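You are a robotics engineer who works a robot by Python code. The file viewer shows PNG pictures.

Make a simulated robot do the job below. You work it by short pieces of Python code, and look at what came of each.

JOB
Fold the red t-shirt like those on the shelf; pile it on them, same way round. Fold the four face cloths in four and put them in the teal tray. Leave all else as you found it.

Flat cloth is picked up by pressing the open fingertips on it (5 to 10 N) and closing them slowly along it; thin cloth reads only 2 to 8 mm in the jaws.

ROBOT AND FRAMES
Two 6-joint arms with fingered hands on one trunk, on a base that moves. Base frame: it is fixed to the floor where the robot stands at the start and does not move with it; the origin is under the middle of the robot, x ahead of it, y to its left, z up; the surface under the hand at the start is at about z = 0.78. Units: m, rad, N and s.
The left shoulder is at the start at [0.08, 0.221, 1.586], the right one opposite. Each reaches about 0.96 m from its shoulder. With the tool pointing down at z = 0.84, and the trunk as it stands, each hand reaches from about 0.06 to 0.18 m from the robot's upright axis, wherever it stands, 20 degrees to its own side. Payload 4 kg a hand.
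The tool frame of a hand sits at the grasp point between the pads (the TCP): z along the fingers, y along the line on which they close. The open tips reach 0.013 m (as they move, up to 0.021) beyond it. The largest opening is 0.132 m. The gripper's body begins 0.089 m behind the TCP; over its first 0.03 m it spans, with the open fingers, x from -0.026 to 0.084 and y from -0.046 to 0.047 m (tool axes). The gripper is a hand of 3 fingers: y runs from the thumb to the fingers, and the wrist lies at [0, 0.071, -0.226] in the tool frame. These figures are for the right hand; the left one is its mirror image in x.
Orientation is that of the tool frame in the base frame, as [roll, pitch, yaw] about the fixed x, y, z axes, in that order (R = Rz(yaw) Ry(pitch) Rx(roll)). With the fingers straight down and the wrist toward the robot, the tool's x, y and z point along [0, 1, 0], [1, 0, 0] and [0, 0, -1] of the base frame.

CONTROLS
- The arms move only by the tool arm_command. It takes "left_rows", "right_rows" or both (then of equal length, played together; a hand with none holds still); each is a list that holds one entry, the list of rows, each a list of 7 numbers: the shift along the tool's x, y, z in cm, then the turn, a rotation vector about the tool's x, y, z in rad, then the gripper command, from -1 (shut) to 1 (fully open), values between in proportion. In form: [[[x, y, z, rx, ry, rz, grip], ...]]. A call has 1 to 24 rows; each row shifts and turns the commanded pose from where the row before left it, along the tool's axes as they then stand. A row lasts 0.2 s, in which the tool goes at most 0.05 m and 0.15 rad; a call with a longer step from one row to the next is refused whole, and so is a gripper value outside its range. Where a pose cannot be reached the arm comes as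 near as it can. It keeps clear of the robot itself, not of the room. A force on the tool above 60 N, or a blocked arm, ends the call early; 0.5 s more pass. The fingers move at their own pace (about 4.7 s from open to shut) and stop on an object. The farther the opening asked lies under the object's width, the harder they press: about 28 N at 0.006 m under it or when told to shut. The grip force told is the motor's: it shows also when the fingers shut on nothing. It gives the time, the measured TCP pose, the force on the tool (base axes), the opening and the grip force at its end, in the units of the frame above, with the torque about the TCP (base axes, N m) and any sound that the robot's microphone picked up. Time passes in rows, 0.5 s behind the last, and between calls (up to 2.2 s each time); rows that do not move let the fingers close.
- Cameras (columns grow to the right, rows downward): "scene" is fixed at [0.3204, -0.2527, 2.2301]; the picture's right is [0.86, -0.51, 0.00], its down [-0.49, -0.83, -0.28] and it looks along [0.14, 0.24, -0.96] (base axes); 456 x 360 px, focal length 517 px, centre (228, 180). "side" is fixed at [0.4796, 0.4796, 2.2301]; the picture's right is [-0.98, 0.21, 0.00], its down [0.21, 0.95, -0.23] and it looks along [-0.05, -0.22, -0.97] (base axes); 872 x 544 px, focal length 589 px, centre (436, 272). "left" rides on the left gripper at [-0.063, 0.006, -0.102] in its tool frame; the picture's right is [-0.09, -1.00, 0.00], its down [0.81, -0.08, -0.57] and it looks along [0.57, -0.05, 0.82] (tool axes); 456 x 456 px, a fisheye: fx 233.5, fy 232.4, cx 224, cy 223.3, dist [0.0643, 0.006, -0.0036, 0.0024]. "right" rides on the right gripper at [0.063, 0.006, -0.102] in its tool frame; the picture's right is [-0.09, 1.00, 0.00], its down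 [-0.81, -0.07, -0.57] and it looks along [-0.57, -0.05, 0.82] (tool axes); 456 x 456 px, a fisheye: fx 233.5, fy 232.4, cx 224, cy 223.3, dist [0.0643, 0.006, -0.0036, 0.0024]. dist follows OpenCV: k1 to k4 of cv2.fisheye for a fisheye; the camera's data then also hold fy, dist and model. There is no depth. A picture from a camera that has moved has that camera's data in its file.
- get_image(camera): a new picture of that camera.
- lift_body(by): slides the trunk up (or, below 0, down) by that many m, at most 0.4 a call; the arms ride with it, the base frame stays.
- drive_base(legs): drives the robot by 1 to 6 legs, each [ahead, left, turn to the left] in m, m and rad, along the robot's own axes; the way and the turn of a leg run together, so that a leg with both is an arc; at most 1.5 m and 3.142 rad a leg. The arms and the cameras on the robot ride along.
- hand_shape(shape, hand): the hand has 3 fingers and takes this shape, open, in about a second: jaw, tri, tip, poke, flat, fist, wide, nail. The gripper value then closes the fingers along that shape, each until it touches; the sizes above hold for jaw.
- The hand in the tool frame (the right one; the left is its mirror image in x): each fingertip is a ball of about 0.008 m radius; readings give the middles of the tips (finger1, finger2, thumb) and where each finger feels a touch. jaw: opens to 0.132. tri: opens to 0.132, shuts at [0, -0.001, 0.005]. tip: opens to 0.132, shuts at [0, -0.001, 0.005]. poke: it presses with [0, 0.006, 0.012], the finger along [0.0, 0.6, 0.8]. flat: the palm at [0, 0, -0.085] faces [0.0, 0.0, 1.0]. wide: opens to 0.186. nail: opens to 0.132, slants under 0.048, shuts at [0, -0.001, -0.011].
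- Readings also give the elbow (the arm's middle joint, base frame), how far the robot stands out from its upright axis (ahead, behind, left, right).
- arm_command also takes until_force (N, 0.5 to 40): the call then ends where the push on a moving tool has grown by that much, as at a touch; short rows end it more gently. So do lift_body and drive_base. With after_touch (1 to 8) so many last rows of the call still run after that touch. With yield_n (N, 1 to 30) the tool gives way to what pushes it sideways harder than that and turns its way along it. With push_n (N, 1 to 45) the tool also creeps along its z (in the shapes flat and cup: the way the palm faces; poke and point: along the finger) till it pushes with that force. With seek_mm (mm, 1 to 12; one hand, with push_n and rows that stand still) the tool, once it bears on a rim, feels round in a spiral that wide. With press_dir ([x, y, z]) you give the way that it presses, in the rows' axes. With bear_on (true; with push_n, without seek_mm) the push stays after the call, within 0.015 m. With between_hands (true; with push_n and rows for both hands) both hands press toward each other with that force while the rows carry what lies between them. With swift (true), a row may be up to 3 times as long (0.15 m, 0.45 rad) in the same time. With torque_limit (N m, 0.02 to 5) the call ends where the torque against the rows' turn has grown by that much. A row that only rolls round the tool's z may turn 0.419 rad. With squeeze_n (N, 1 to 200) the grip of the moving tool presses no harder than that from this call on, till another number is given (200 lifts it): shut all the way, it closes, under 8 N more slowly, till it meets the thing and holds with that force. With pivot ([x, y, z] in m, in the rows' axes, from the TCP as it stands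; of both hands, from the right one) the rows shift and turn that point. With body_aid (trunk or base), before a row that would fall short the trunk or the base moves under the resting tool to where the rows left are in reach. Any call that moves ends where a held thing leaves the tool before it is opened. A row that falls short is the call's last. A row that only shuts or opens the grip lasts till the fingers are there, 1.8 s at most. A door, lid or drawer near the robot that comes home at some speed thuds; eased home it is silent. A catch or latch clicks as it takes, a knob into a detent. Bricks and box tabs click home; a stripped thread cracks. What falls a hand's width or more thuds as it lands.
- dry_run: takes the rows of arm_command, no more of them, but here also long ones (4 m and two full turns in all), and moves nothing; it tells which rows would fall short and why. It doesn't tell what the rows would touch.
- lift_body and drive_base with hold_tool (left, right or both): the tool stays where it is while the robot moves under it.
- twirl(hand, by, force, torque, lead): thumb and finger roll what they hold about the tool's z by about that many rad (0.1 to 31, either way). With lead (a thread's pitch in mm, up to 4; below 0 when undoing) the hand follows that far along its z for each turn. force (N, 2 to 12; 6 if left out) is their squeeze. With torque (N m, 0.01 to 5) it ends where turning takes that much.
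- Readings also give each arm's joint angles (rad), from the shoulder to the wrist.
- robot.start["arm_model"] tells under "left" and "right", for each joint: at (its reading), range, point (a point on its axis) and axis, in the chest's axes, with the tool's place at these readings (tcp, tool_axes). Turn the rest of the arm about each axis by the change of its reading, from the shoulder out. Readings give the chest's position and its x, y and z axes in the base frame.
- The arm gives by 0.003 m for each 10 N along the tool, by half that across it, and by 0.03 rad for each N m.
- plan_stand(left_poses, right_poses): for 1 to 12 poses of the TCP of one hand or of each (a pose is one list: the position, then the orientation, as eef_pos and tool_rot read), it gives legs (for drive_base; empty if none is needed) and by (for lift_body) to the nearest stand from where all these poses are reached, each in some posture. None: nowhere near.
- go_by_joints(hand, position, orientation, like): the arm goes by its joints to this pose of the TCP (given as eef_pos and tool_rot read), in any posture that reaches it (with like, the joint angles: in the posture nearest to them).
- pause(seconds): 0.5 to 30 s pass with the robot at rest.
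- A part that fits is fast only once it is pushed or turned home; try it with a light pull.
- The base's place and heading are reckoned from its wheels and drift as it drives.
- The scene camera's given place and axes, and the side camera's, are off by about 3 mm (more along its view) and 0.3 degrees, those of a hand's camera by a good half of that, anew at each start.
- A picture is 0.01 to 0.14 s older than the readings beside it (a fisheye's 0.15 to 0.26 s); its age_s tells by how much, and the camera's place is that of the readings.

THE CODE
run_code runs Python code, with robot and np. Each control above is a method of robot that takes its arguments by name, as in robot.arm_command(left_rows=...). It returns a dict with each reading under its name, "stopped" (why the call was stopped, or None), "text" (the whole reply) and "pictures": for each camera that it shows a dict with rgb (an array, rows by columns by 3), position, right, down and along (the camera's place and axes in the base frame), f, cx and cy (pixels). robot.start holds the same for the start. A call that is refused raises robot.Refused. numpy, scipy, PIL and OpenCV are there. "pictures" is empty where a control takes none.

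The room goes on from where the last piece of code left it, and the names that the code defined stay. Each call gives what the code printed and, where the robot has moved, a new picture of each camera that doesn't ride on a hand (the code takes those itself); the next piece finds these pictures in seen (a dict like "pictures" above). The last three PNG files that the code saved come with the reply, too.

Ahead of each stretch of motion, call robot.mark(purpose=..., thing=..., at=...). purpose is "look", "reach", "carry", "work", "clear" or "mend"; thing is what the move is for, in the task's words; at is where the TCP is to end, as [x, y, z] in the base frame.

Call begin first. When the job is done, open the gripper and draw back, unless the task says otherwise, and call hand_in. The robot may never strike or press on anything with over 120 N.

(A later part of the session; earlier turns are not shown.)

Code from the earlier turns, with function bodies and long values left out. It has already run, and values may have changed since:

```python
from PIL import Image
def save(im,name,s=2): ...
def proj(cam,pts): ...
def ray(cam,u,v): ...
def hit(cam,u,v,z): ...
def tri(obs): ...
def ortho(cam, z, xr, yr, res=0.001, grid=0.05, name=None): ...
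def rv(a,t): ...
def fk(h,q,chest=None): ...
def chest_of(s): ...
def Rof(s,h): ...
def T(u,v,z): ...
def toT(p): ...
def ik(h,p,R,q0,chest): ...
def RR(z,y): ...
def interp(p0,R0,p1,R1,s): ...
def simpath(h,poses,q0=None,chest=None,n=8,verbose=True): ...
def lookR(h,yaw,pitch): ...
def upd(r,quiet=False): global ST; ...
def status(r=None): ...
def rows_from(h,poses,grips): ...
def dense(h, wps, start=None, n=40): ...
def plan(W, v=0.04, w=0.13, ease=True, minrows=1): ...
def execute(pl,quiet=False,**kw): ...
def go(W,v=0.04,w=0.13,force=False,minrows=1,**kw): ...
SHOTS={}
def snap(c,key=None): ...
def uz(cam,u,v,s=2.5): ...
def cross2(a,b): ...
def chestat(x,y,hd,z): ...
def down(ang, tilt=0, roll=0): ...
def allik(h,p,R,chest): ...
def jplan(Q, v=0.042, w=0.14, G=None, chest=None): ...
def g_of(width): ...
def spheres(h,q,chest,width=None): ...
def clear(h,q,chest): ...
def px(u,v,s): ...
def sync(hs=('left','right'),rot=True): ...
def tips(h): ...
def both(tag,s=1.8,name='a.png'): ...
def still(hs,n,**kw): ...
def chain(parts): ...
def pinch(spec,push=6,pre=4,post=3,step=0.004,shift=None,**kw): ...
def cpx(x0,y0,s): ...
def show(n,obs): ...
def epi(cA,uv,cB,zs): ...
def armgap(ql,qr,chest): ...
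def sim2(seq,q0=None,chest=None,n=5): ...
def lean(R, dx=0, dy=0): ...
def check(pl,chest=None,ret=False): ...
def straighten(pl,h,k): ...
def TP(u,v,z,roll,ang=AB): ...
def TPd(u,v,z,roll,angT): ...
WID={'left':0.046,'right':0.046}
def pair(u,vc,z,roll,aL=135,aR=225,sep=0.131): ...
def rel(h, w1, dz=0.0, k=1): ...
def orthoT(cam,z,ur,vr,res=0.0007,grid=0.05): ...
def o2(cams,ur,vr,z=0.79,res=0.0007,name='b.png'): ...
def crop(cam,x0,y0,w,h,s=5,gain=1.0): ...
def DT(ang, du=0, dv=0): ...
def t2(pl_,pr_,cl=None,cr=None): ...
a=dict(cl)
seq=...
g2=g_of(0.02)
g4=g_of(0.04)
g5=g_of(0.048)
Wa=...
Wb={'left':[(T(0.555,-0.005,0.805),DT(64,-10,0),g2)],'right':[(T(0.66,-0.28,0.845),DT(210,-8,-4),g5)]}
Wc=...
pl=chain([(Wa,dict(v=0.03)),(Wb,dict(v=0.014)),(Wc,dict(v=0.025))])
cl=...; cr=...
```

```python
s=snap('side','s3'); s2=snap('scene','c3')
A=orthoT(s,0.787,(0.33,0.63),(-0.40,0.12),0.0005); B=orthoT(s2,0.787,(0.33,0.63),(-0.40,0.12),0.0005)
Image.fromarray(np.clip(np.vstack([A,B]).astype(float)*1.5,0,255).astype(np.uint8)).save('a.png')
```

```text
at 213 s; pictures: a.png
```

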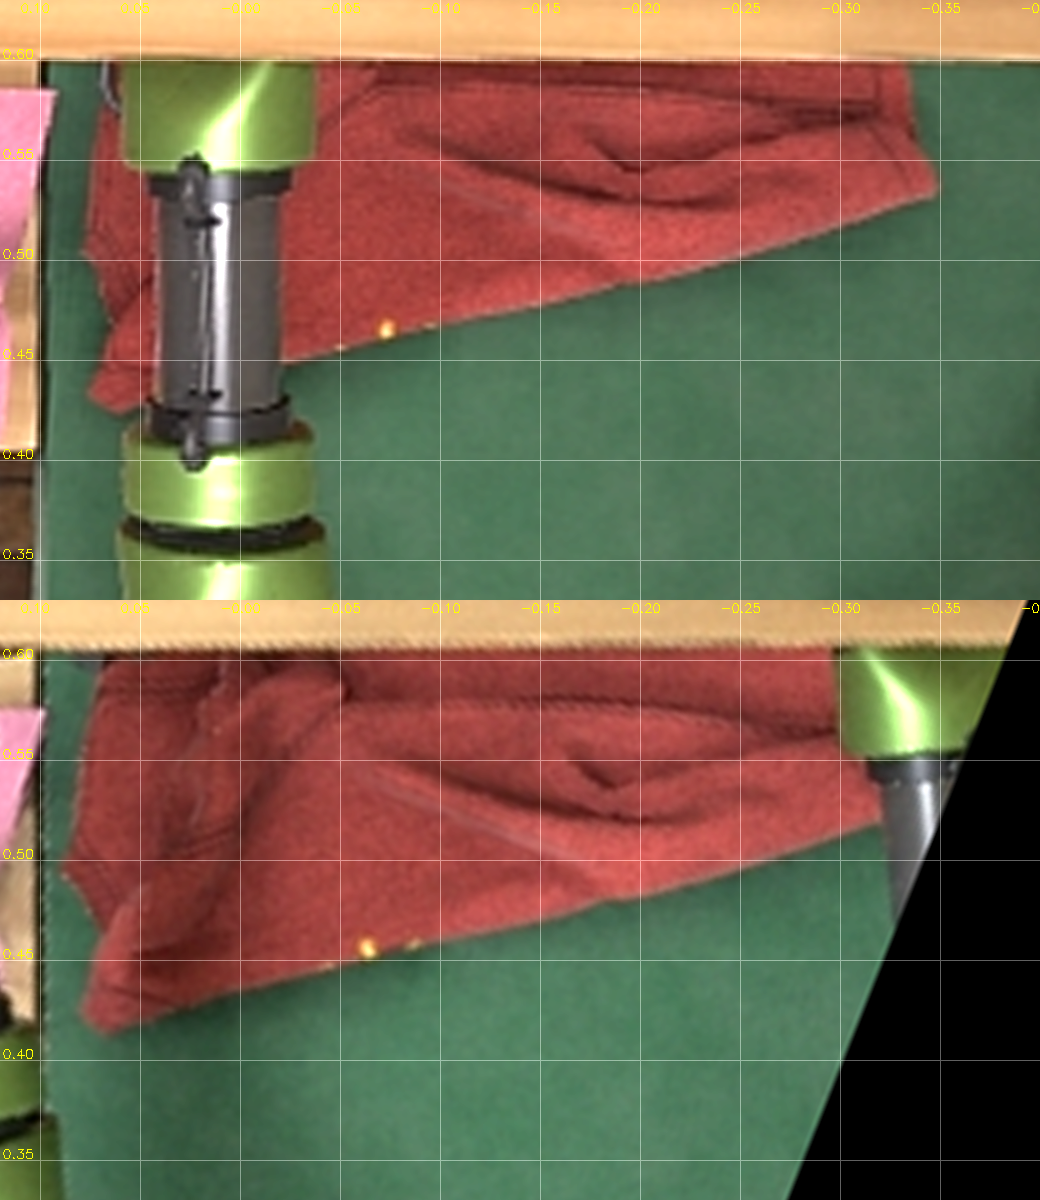

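```python
W={'left':[(T(0.60,0.03,0.865),DT(80,-26,6),g_of(0.045)),(T(0.485,0.035,0.875),DT(88,-22,4),g_of(0.05))],
   'right':[(T(0.62,-0.29,0.855),DT(205,-12,-4),g_of(0.05)),(T(0.555,-0.30,0.875),DT(208,-12,-14),g_of(0.06))]}
WID['left']=0.05;WID['right']=0.06
robot.mark(purpose='mend',thing='red t-shirt',at=[float(x) for x in W['left'][-1][0]])
go(W,v=0.03)
cl,cr=both('h17'); o2([cl,cr],(0.36,0.72),(-0.40,0.12),z=0.795,res=0.00065)
```

```text
check left 8 rows err 0.0000 marg 0.25 jump 0.13 (0.021, 'wrist', 'shelf1') [ 0.16 -0.12  2.14  0.83 -1.76  1.48] max row 2.6 cm 0.042
check right 8 rows err 0.0000 marg 0.17 jump 0.15 (0.022, 'wrist', 'shelf1') [ 0.05 -0.03  2.02  0.58 -1.15  2.64] max row 2.2 cm 0.089
  arm gap (0.217, 'fing', 'palm')
t=214.8 stopped=None chest z 1.341
  left [ 0.4868 -0.039   0.8727] T [0.487 0.034 0.873] dcmd [ 2.  -1.1 -2.3] drot 0.008 F [0.0, -2.1, -1.5] w 0.0497 gf 0.0 (0.095, 'wrist', 'shelf1')
  right [ 0.5033 -0.3792  0.8752] T [ 0.554 -0.3    0.875] dcmd [-0.6  0.4  0.2] drot 0.002 F [1.3, 0.5, 0.8] w 0.059 gf 0.0 (0.063, 'wrist', 'shelf1')
at 215 s; pictures: scene, side, a.png, b.png
```

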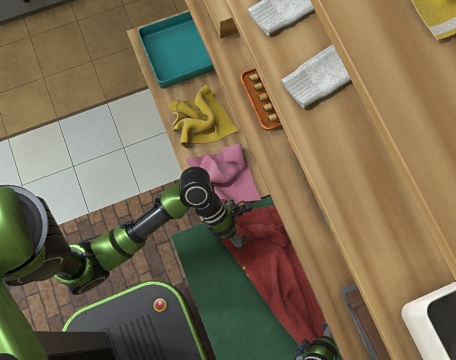

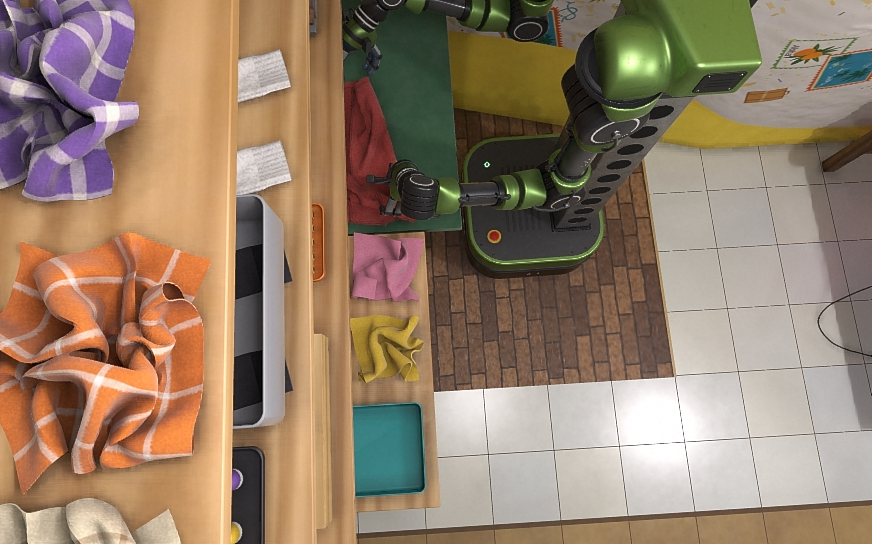

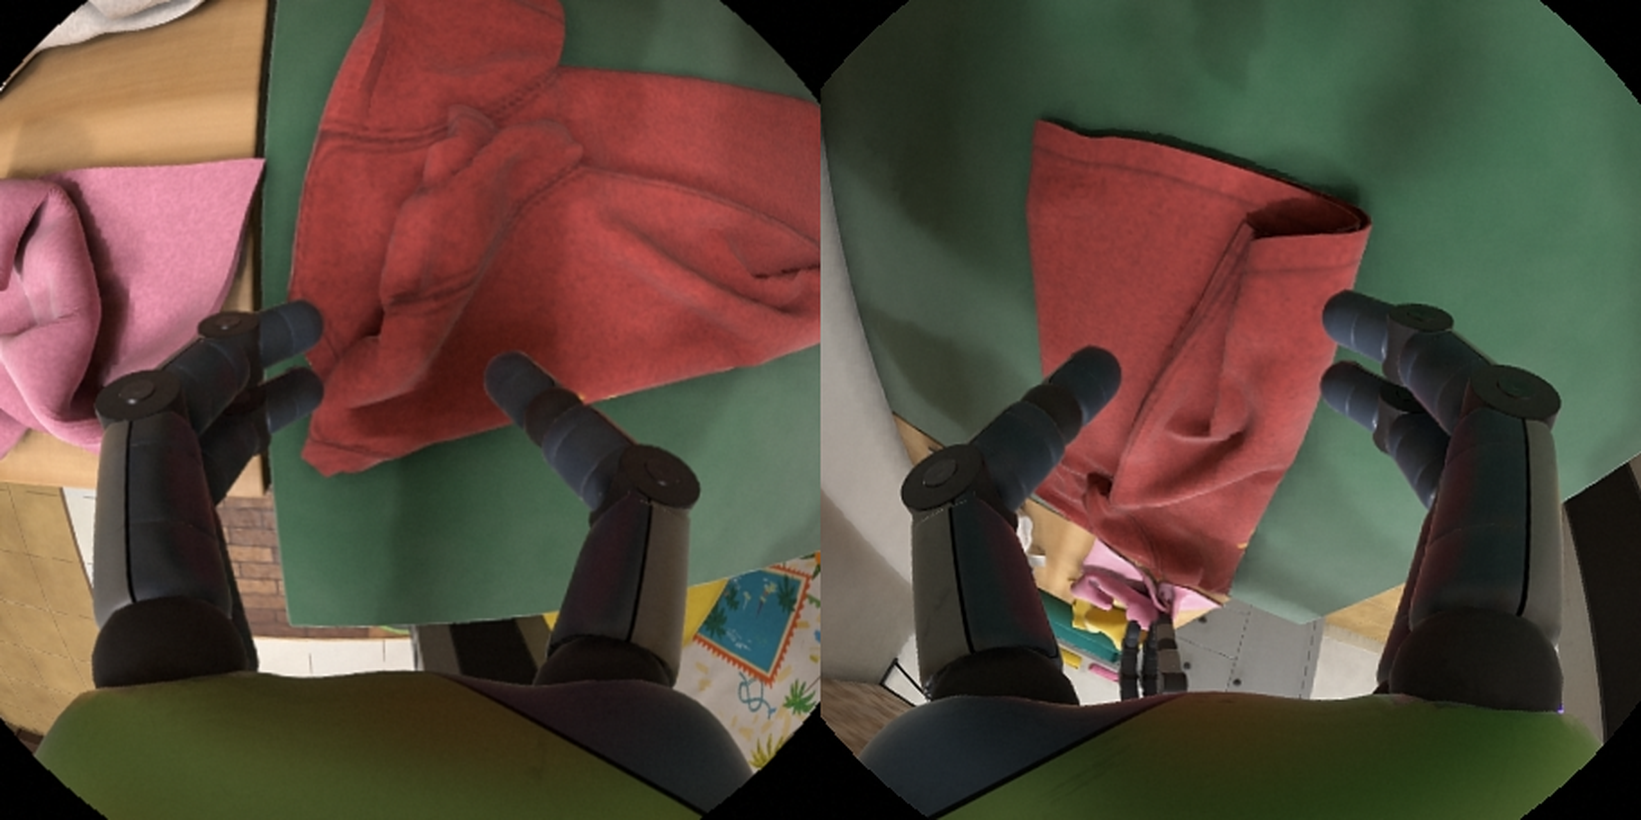

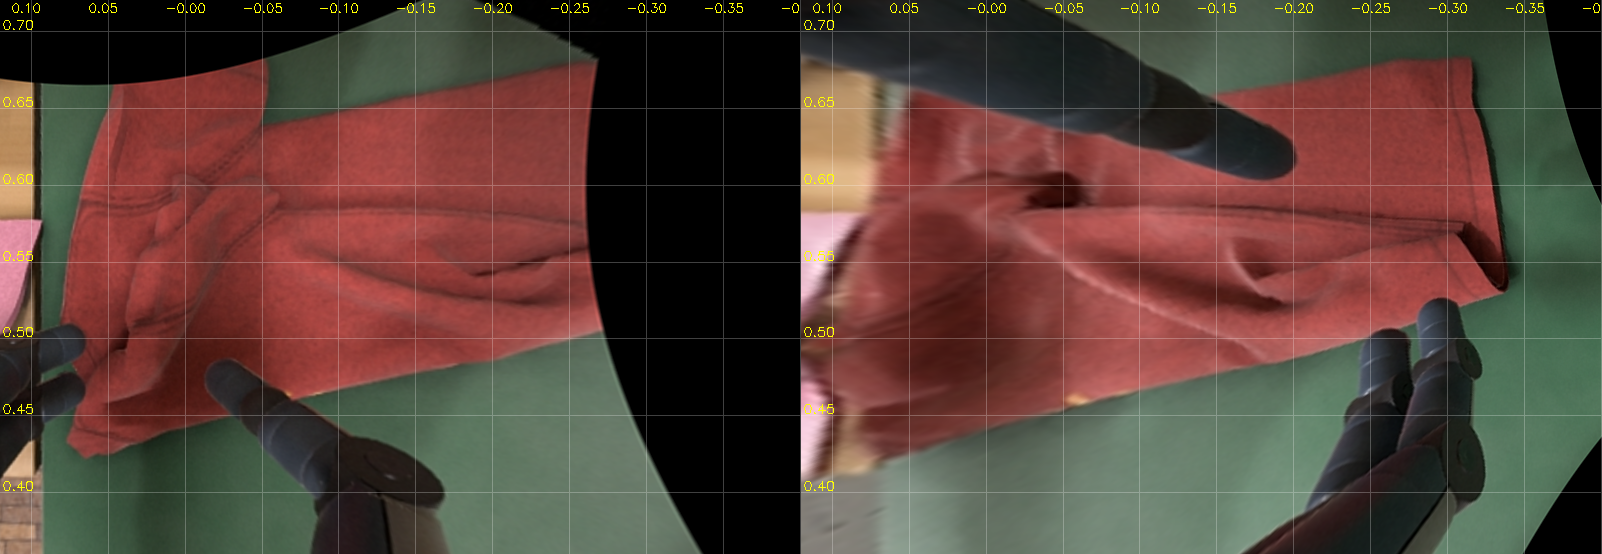

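```python
def avg(c,n=3):
    cam=snap(c,'tmp'); a=np.asarray(cam['rgb']).astype(np.float32)
    for i in range(n-1): a=a+np.asarray(snap(c,'tmp')['rgb'])
    d=dict(cam); d['rgb']=a/n; return d
def enh(cam,x0,y0,w,h,s=5):
    im=crop(cam,x0,y0,w,h,s).astype(np.float32); g=im[...,0]
    lo,hi=np.percentile(g,1),np.percentile(g,99.5); o=np.clip((im-lo*0.7)/(hi-lo*0.7),0,1)
    o=np.clip(im/hi,0,1)**1.3
    return (o*255).astype(np.uint8)
a=avg('left'); b=avg('right')
Image.fromarray(np.hstack([enh(a,170,30,170,170),enh(SHOTS['Lh16'],200,210,170,170)])).save('a.png')
Image.fromarray(np.hstack([enh(b,120,200,120,130,7)])).save('b.png')
```

```text
at 215 s; pictures: a.png, b.png
```

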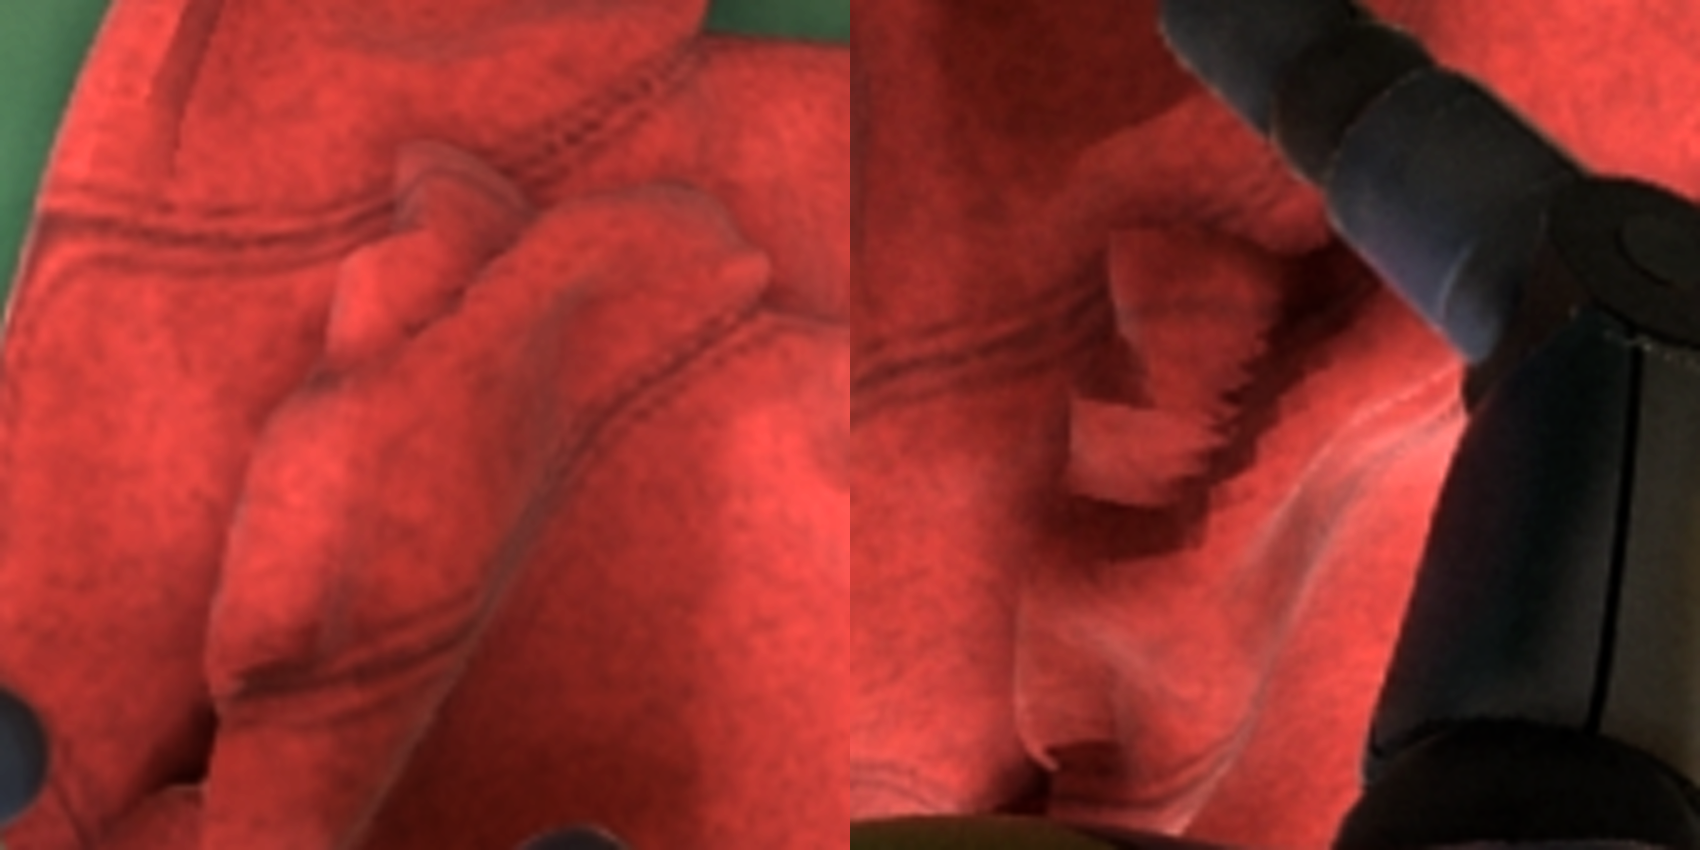

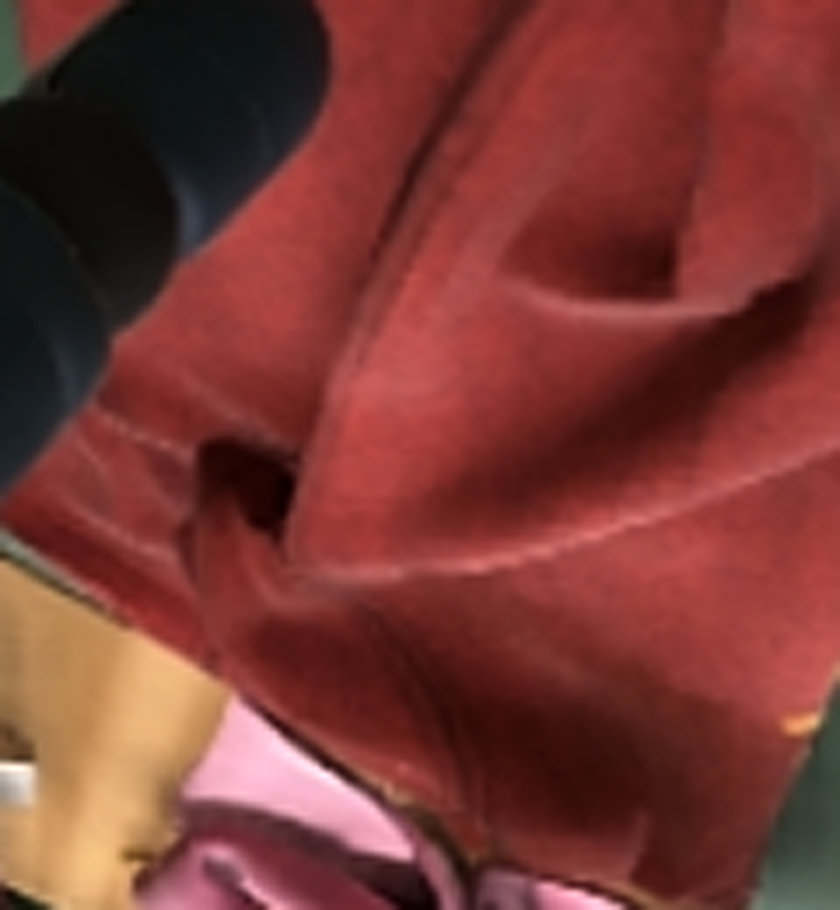

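```python
c16=SHOTS['Lh16']
def cp(x0,y0,s,x,y): return (x0+(x+.5)/s-.5,y0+(y+.5)/s-.5)
for n,pa,pb in [('A',(400,150),(260,235)),('A2',(520,195),(430,265)),('notch',(432,232),(300,375)),('B',(345,262),(222,402)),('C',(325,365),(218,490)),('rollend',(218,680),(185,750)),('seamL',(45,215),None)]:
    if pb is None: continue
    X,e=tri([(a,*cp(170,30,5,*pa)),(c16,*cp(200,210,5,*pb))]); print(n,np.round(toT(X),3),e)
A=orthoT(a,0.80,(0.48,0.66),(-0.09,0.08),0.00025,grid=0.02); B=orthoT(c16,0.80,(0.48,0.66),(-0.09,0.08),0.00025,grid=0.02)
Image.fromarray(np.clip(np.hstack([A,B]).astype(float)*1.5,0,255).astype(np.uint8)).save('a.png')
```

```text
A [0.61  0.006 0.784] [array([-0.4, -0. ]), array([ 0.5, -0. ])]
A2 [ 0.602 -0.017  0.789] [array([2.2, 0.2]), array([-2.5,  0.1])]
notch [0.59  0.003 0.795] [array([-1.7, -0.2]), array([ 1.8, -0.1])]
B [0.585 0.017 0.79 ] [array([-0.9, -0.1]), array([ 1. , -0.1])]
C [0.567 0.02  0.788] [array([-1.3, -0.2]), array([ 1.3, -0.1])]
rollend [0.511 0.037 0.791] [array([-0.4, -0.1]), array([ 0.4, -0. ])]
at 215 s; pictures: a.png
```

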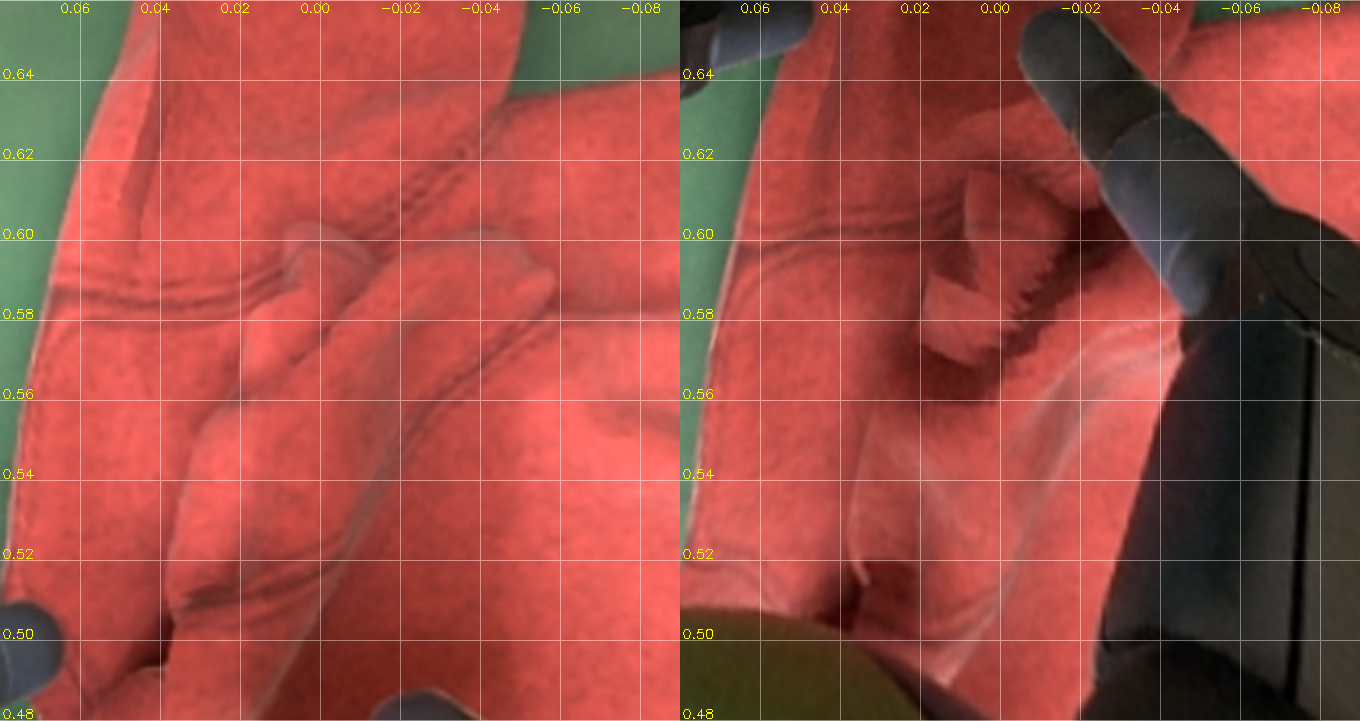

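```python
r16=SHOTS['Rh16']
Image.fromarray(np.hstack([enh(b,200,100,130,160,6),enh(r16,300,140,130,160,6)])).save('a.png')
A=orthoT(b,0.805,(0.47,0.63),(-0.36,-0.12),0.0003,grid=0.02); B=orthoT(SHOTS['s3'],0.805,(0.47,0.63),(-0.36,-0.12),0.0003,grid=0.02)
Image.fromarray(np.clip(np.hstack([A,B]).astype(float)*1.5,0,255).astype(np.uint8)).save('b.png')
```

```text
at 215 s; pictures: a.png, b.png
```

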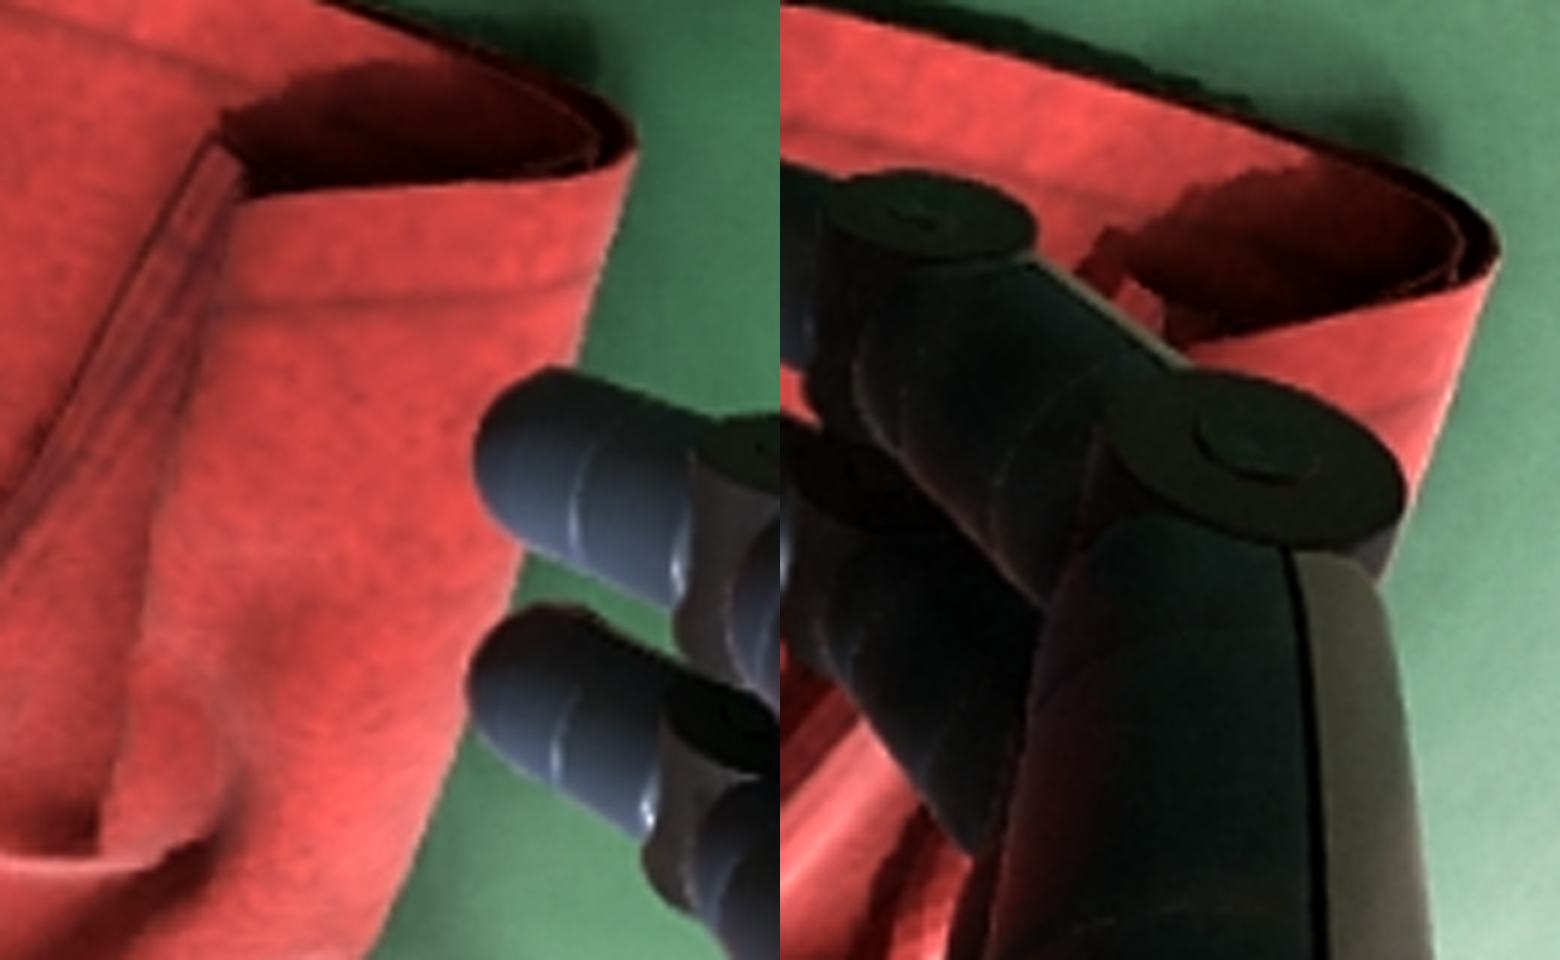

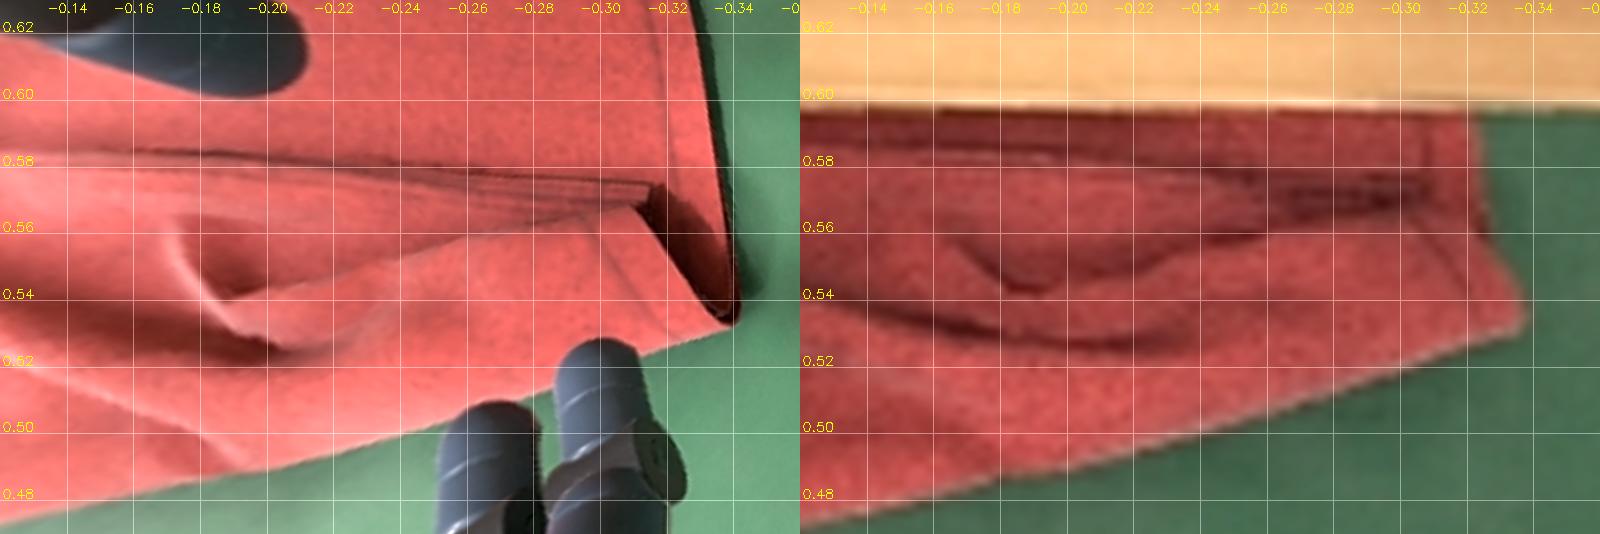

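```python
W={'left':[(T(0.535,0.005,0.845),DT(70,-12,0),g_of(0.045)),(T(0.543,-0.003,0.806),DT(66,-5,-1),g_of(0.045))],
   'right':[(T(0.552,-0.266,0.84),DT(202,-2,-4),g_of(0.032)),(T(0.552,-0.262,0.804),DT(200,0,0),g_of(0.032))]}
WID['left']=0.045;WID['right']=0.035
robot.mark(purpose='mend',thing='red t-shirt',at=[float(x) for x in W['left'][-1][0]])
go(W,v=0.02,w=0.1)
for h in ['left','right']: print(h,np.round([toT(p) for p in tips(h)],3))
cl,cr=both('h18')
```

```text
check left 7 rows err 0.0000 marg 0.05 jump 0.10 (0.022, 'wrist', 'shelf1') [-0.03  0.23  1.6   0.67 -1.96  1.36] max row 1.9 cm 0.094
check right 7 rows err 0.0020 marg 0.00 jump 0.11 (0.046, 'wrist', 'shelf1') [-0.21  0.06  1.79  0.1  -1.16  3.  ] max row 1.7 cm 0.073
  arm gap (0.169, 'fing', 'palm')
t=217.2 stopped=None chest z 1.341
  left [ 0.5379 -0.0852  0.8037] T [ 0.545 -0.004  0.804] dcmd [ 1.5 -1.  -2.3] drot 0.006 F [-0.5, -0.4, 0.0] w 0.0461 gf 0.0 (0.048, 'wrist', 'shelf1')
  right [ 0.5055 -0.3414  0.8038] T [ 0.551 -0.262  0.804] dcmd [-1.1  0.2 -0.2] drot 0.005 F [0.3, -0.3, 1.4] w 0.0317 gf 0.1 (0.068, 'wrist', 'shelf1')
left [[ 0.569  0.019  0.801]
 [ 0.547  0.03   0.801]
 [ 0.531 -0.033  0.798]]
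right [[ 0.532 -0.282  0.799]
 [ 0.525 -0.26   0.798]
 [ 0.574 -0.253  0.798]]
at 217 s; pictures: scene, side, a.png
```

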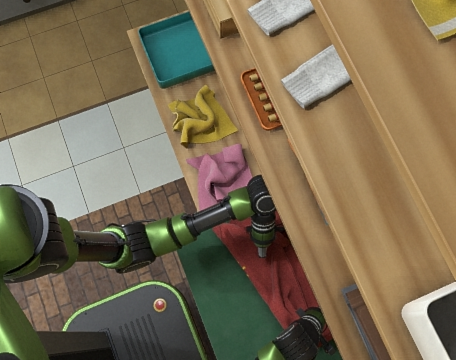

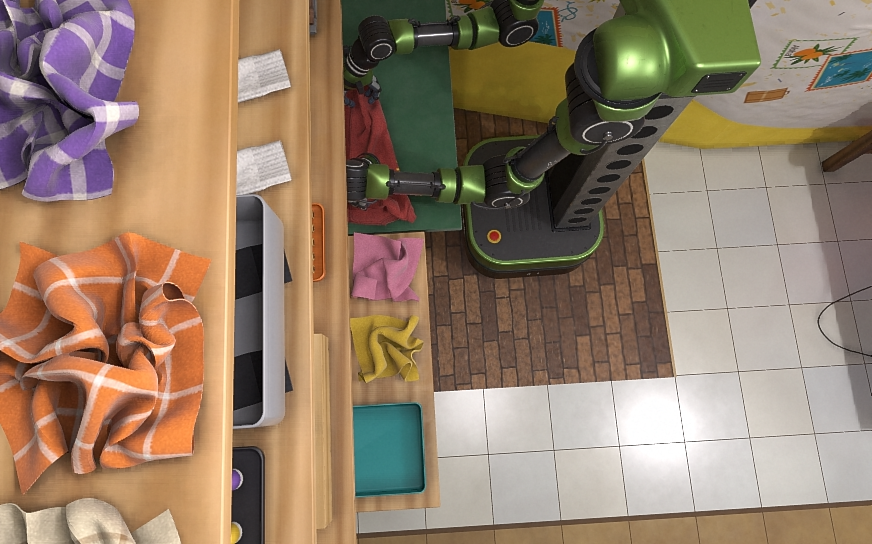

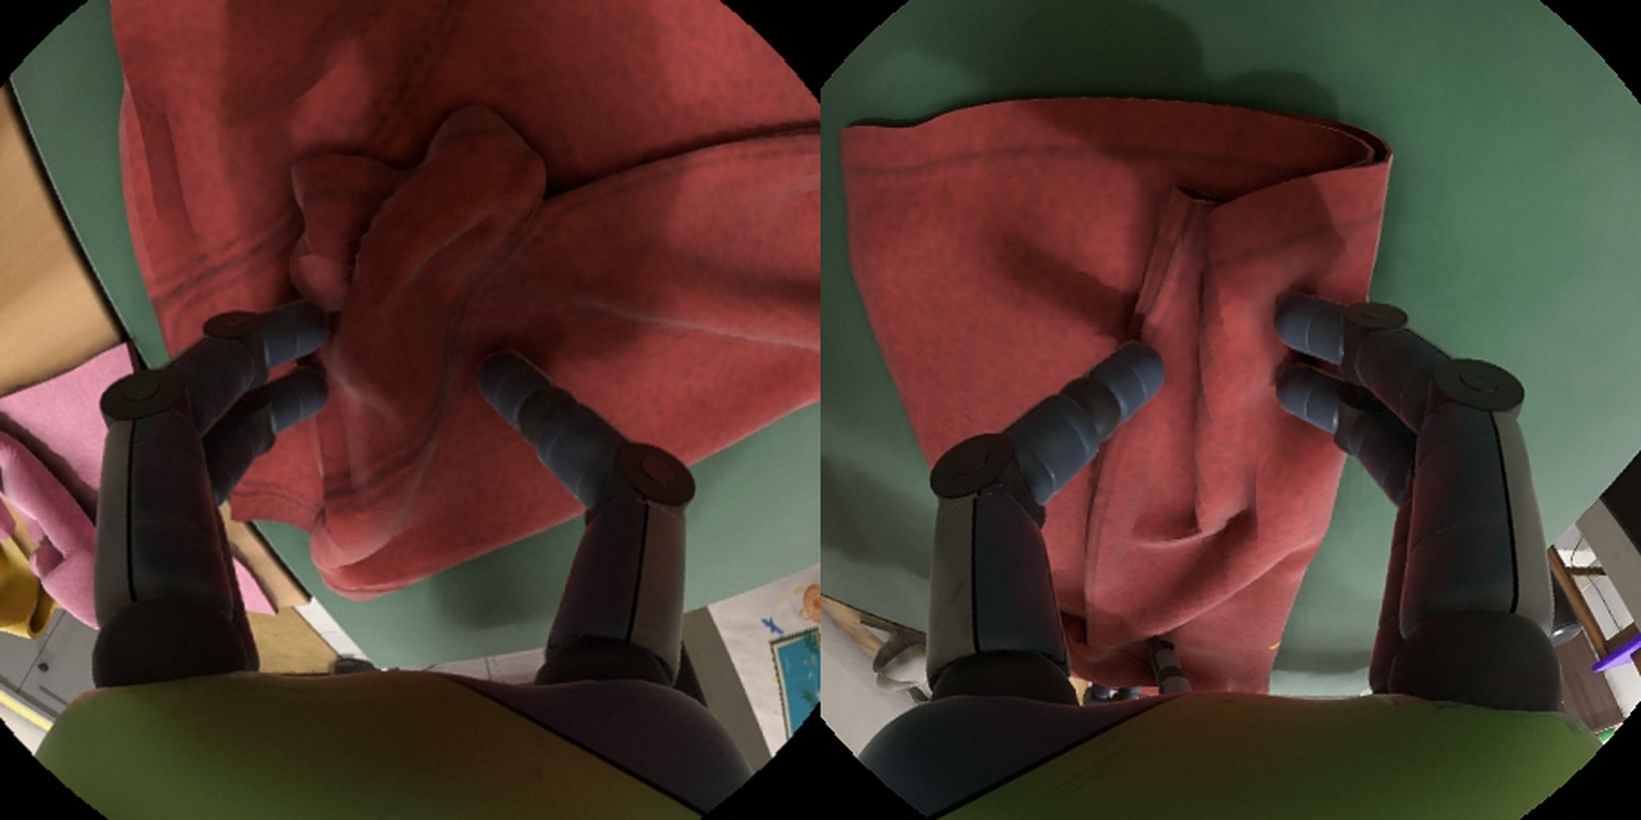

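```python
pinch({'left':0,'right':0},push=None,pre=0,post=3)
cl,cr=both('h19')
```

```text
t=221.2 stopped=None chest z 1.341
  left [ 0.5379 -0.0852  0.8037] T [ 0.545 -0.004  0.804] dcmd [0. 0. 0.] drot 0.006 F [-0.1, -0.5, 0.0] w 0.0094 gf 28.1 (0.048, 'wrist', 'shelf1')
  right [ 0.5054 -0.3413  0.8035] T [ 0.551 -0.262  0.804] dcmd [0. 0. 0.] drot 0.005 F [0.2, 0.1, 0.7] w 0.0083 gf 28.1 (0.068, 'wrist', 'shelf1')
left [[-0.0116, 0.0071, 0.0029], [0.0123, 0.006, 0.0029], [0.0001, -0.0067, -0.0004]]
right [[0.0125, 0.0056, 0.0024], [-0.0118, 0.0078, 0.0031], [0.0003, -0.009, 0.0014]]
at 221 s; pictures: scene, side, a.png
```

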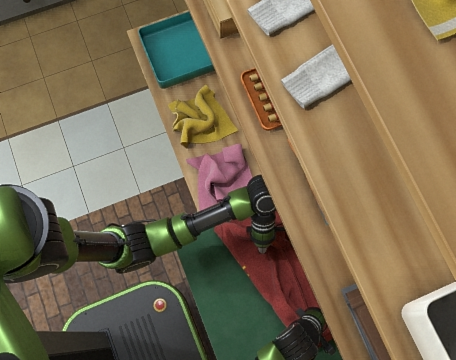

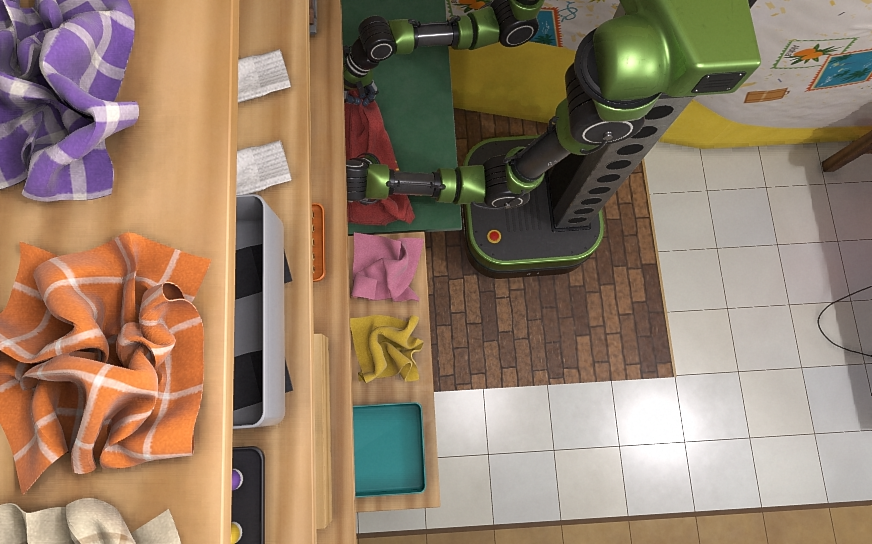

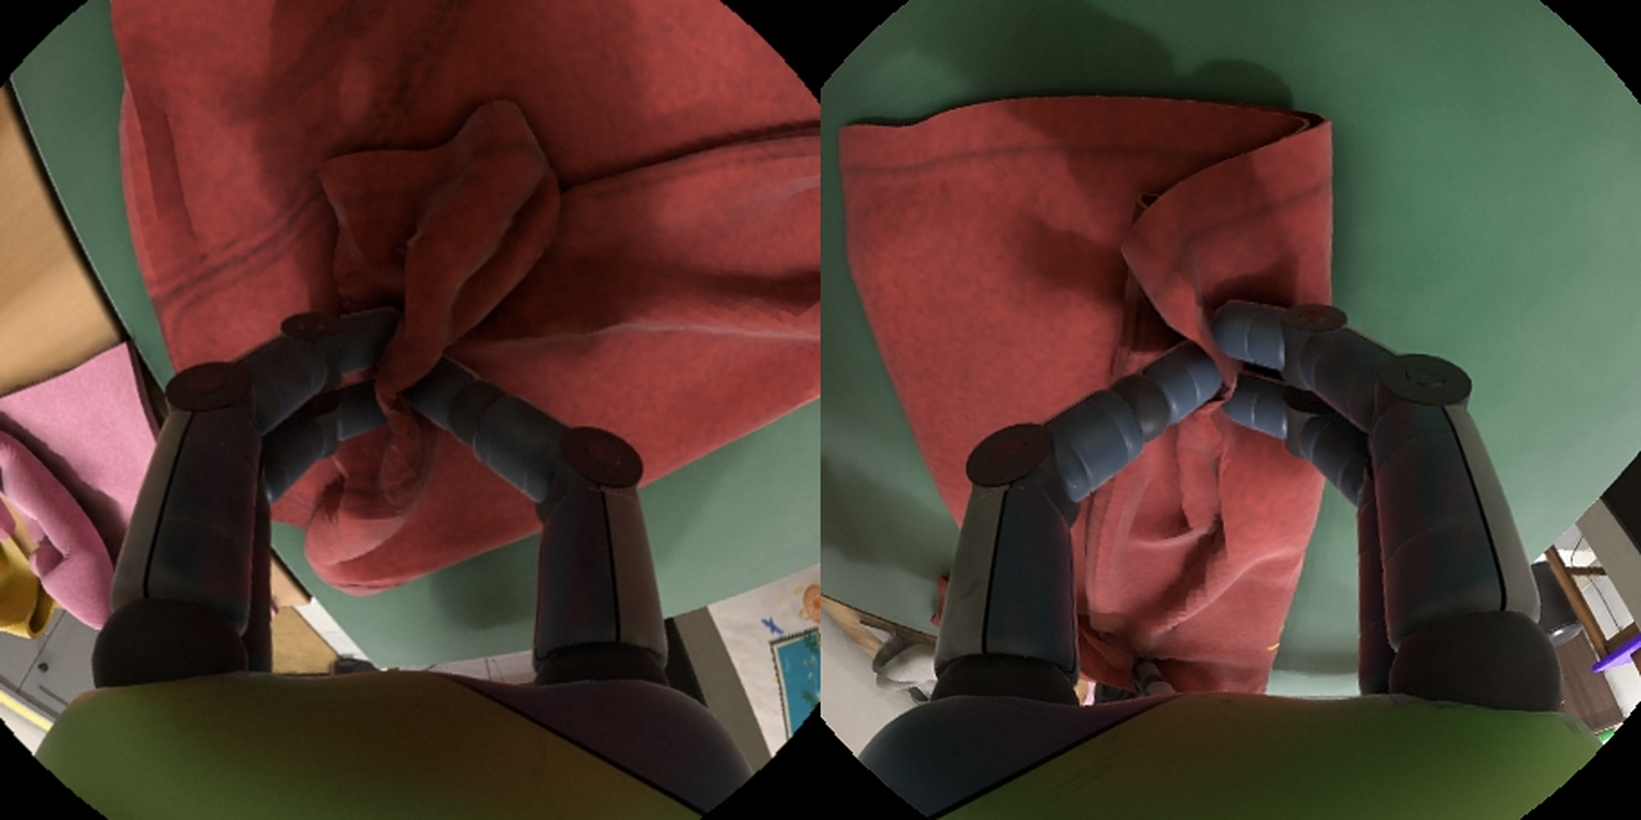

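```python
W={'left':[(T(0.50,-0.012,0.835),DT(72,-10,2),-1),(T(0.447,-0.022,0.818),DT(80,-10,2),-1)],
   'right':[(T(0.51,-0.275,0.825),DT(203,-2,-8),-1),(T(0.463,-0.286,0.807),DT(203,-3,-12),-1)]}
WID['left']=WID['right']=0.01
robot.mark(purpose='mend',thing='red t-shirt',at=[float(x) for x in W['left'][-1][0]])
go(W,v=0.015,w=0.06)
cl,cr=both('h20')
def fixedT(ur=(0.33,0.63),vr=(-0.40,0.12),res=0.0005,z=0.787,name='b.png',gain=1.4):
    s=snap('side','side'); s2=snap('scene','scene')
    Image.fromarray(np.clip(np.vstack([orthoT(s,z,ur,vr,res),orthoT(s2,z,ur,vr,res)]).astype(float)*gain,0,255).astype(np.uint8)).save(name)
fixedT()
```

```text
check left 9 rows err 0.0000 marg 0.06 jump 0.08 (0.039, 'wrist', 'shelf1') [-0.05 -0.12  2.02  0.74 -1.78  1.57] max row 1.4 cm 0.037
check right 9 rows err 0.0000 marg 0.00 jump 0.06 (0.07, 'wrist', 'shelf1') [-0.04 -0.23  2.06  0.43 -1.09  2.8 ] max row 1.3 cm 0.039
  arm gap (0.176, 'fing', 'palm')
t=223.6 stopped=None chest z 1.341
  left [ 0.4382 -0.0883  0.8182] T [ 0.446 -0.022  0.818] dcmd [-0.5  0.3  0.2] drot 0.010 F [0.0, -0.7, -0.2] w 0.0094 gf 27.5 (0.102, 'wrist', 'shelf1')
  right [ 0.4149 -0.351   0.8066] T [ 0.463 -0.285  0.807] dcmd [-0.1  1.  -0.4] drot 0.003 F [1.1, 0.2, 0.8] w 0.0079 gf 27.9 (0.095, 'palm', 'table')
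at 224 s; pictures: scene, side, a.png, b.png
```

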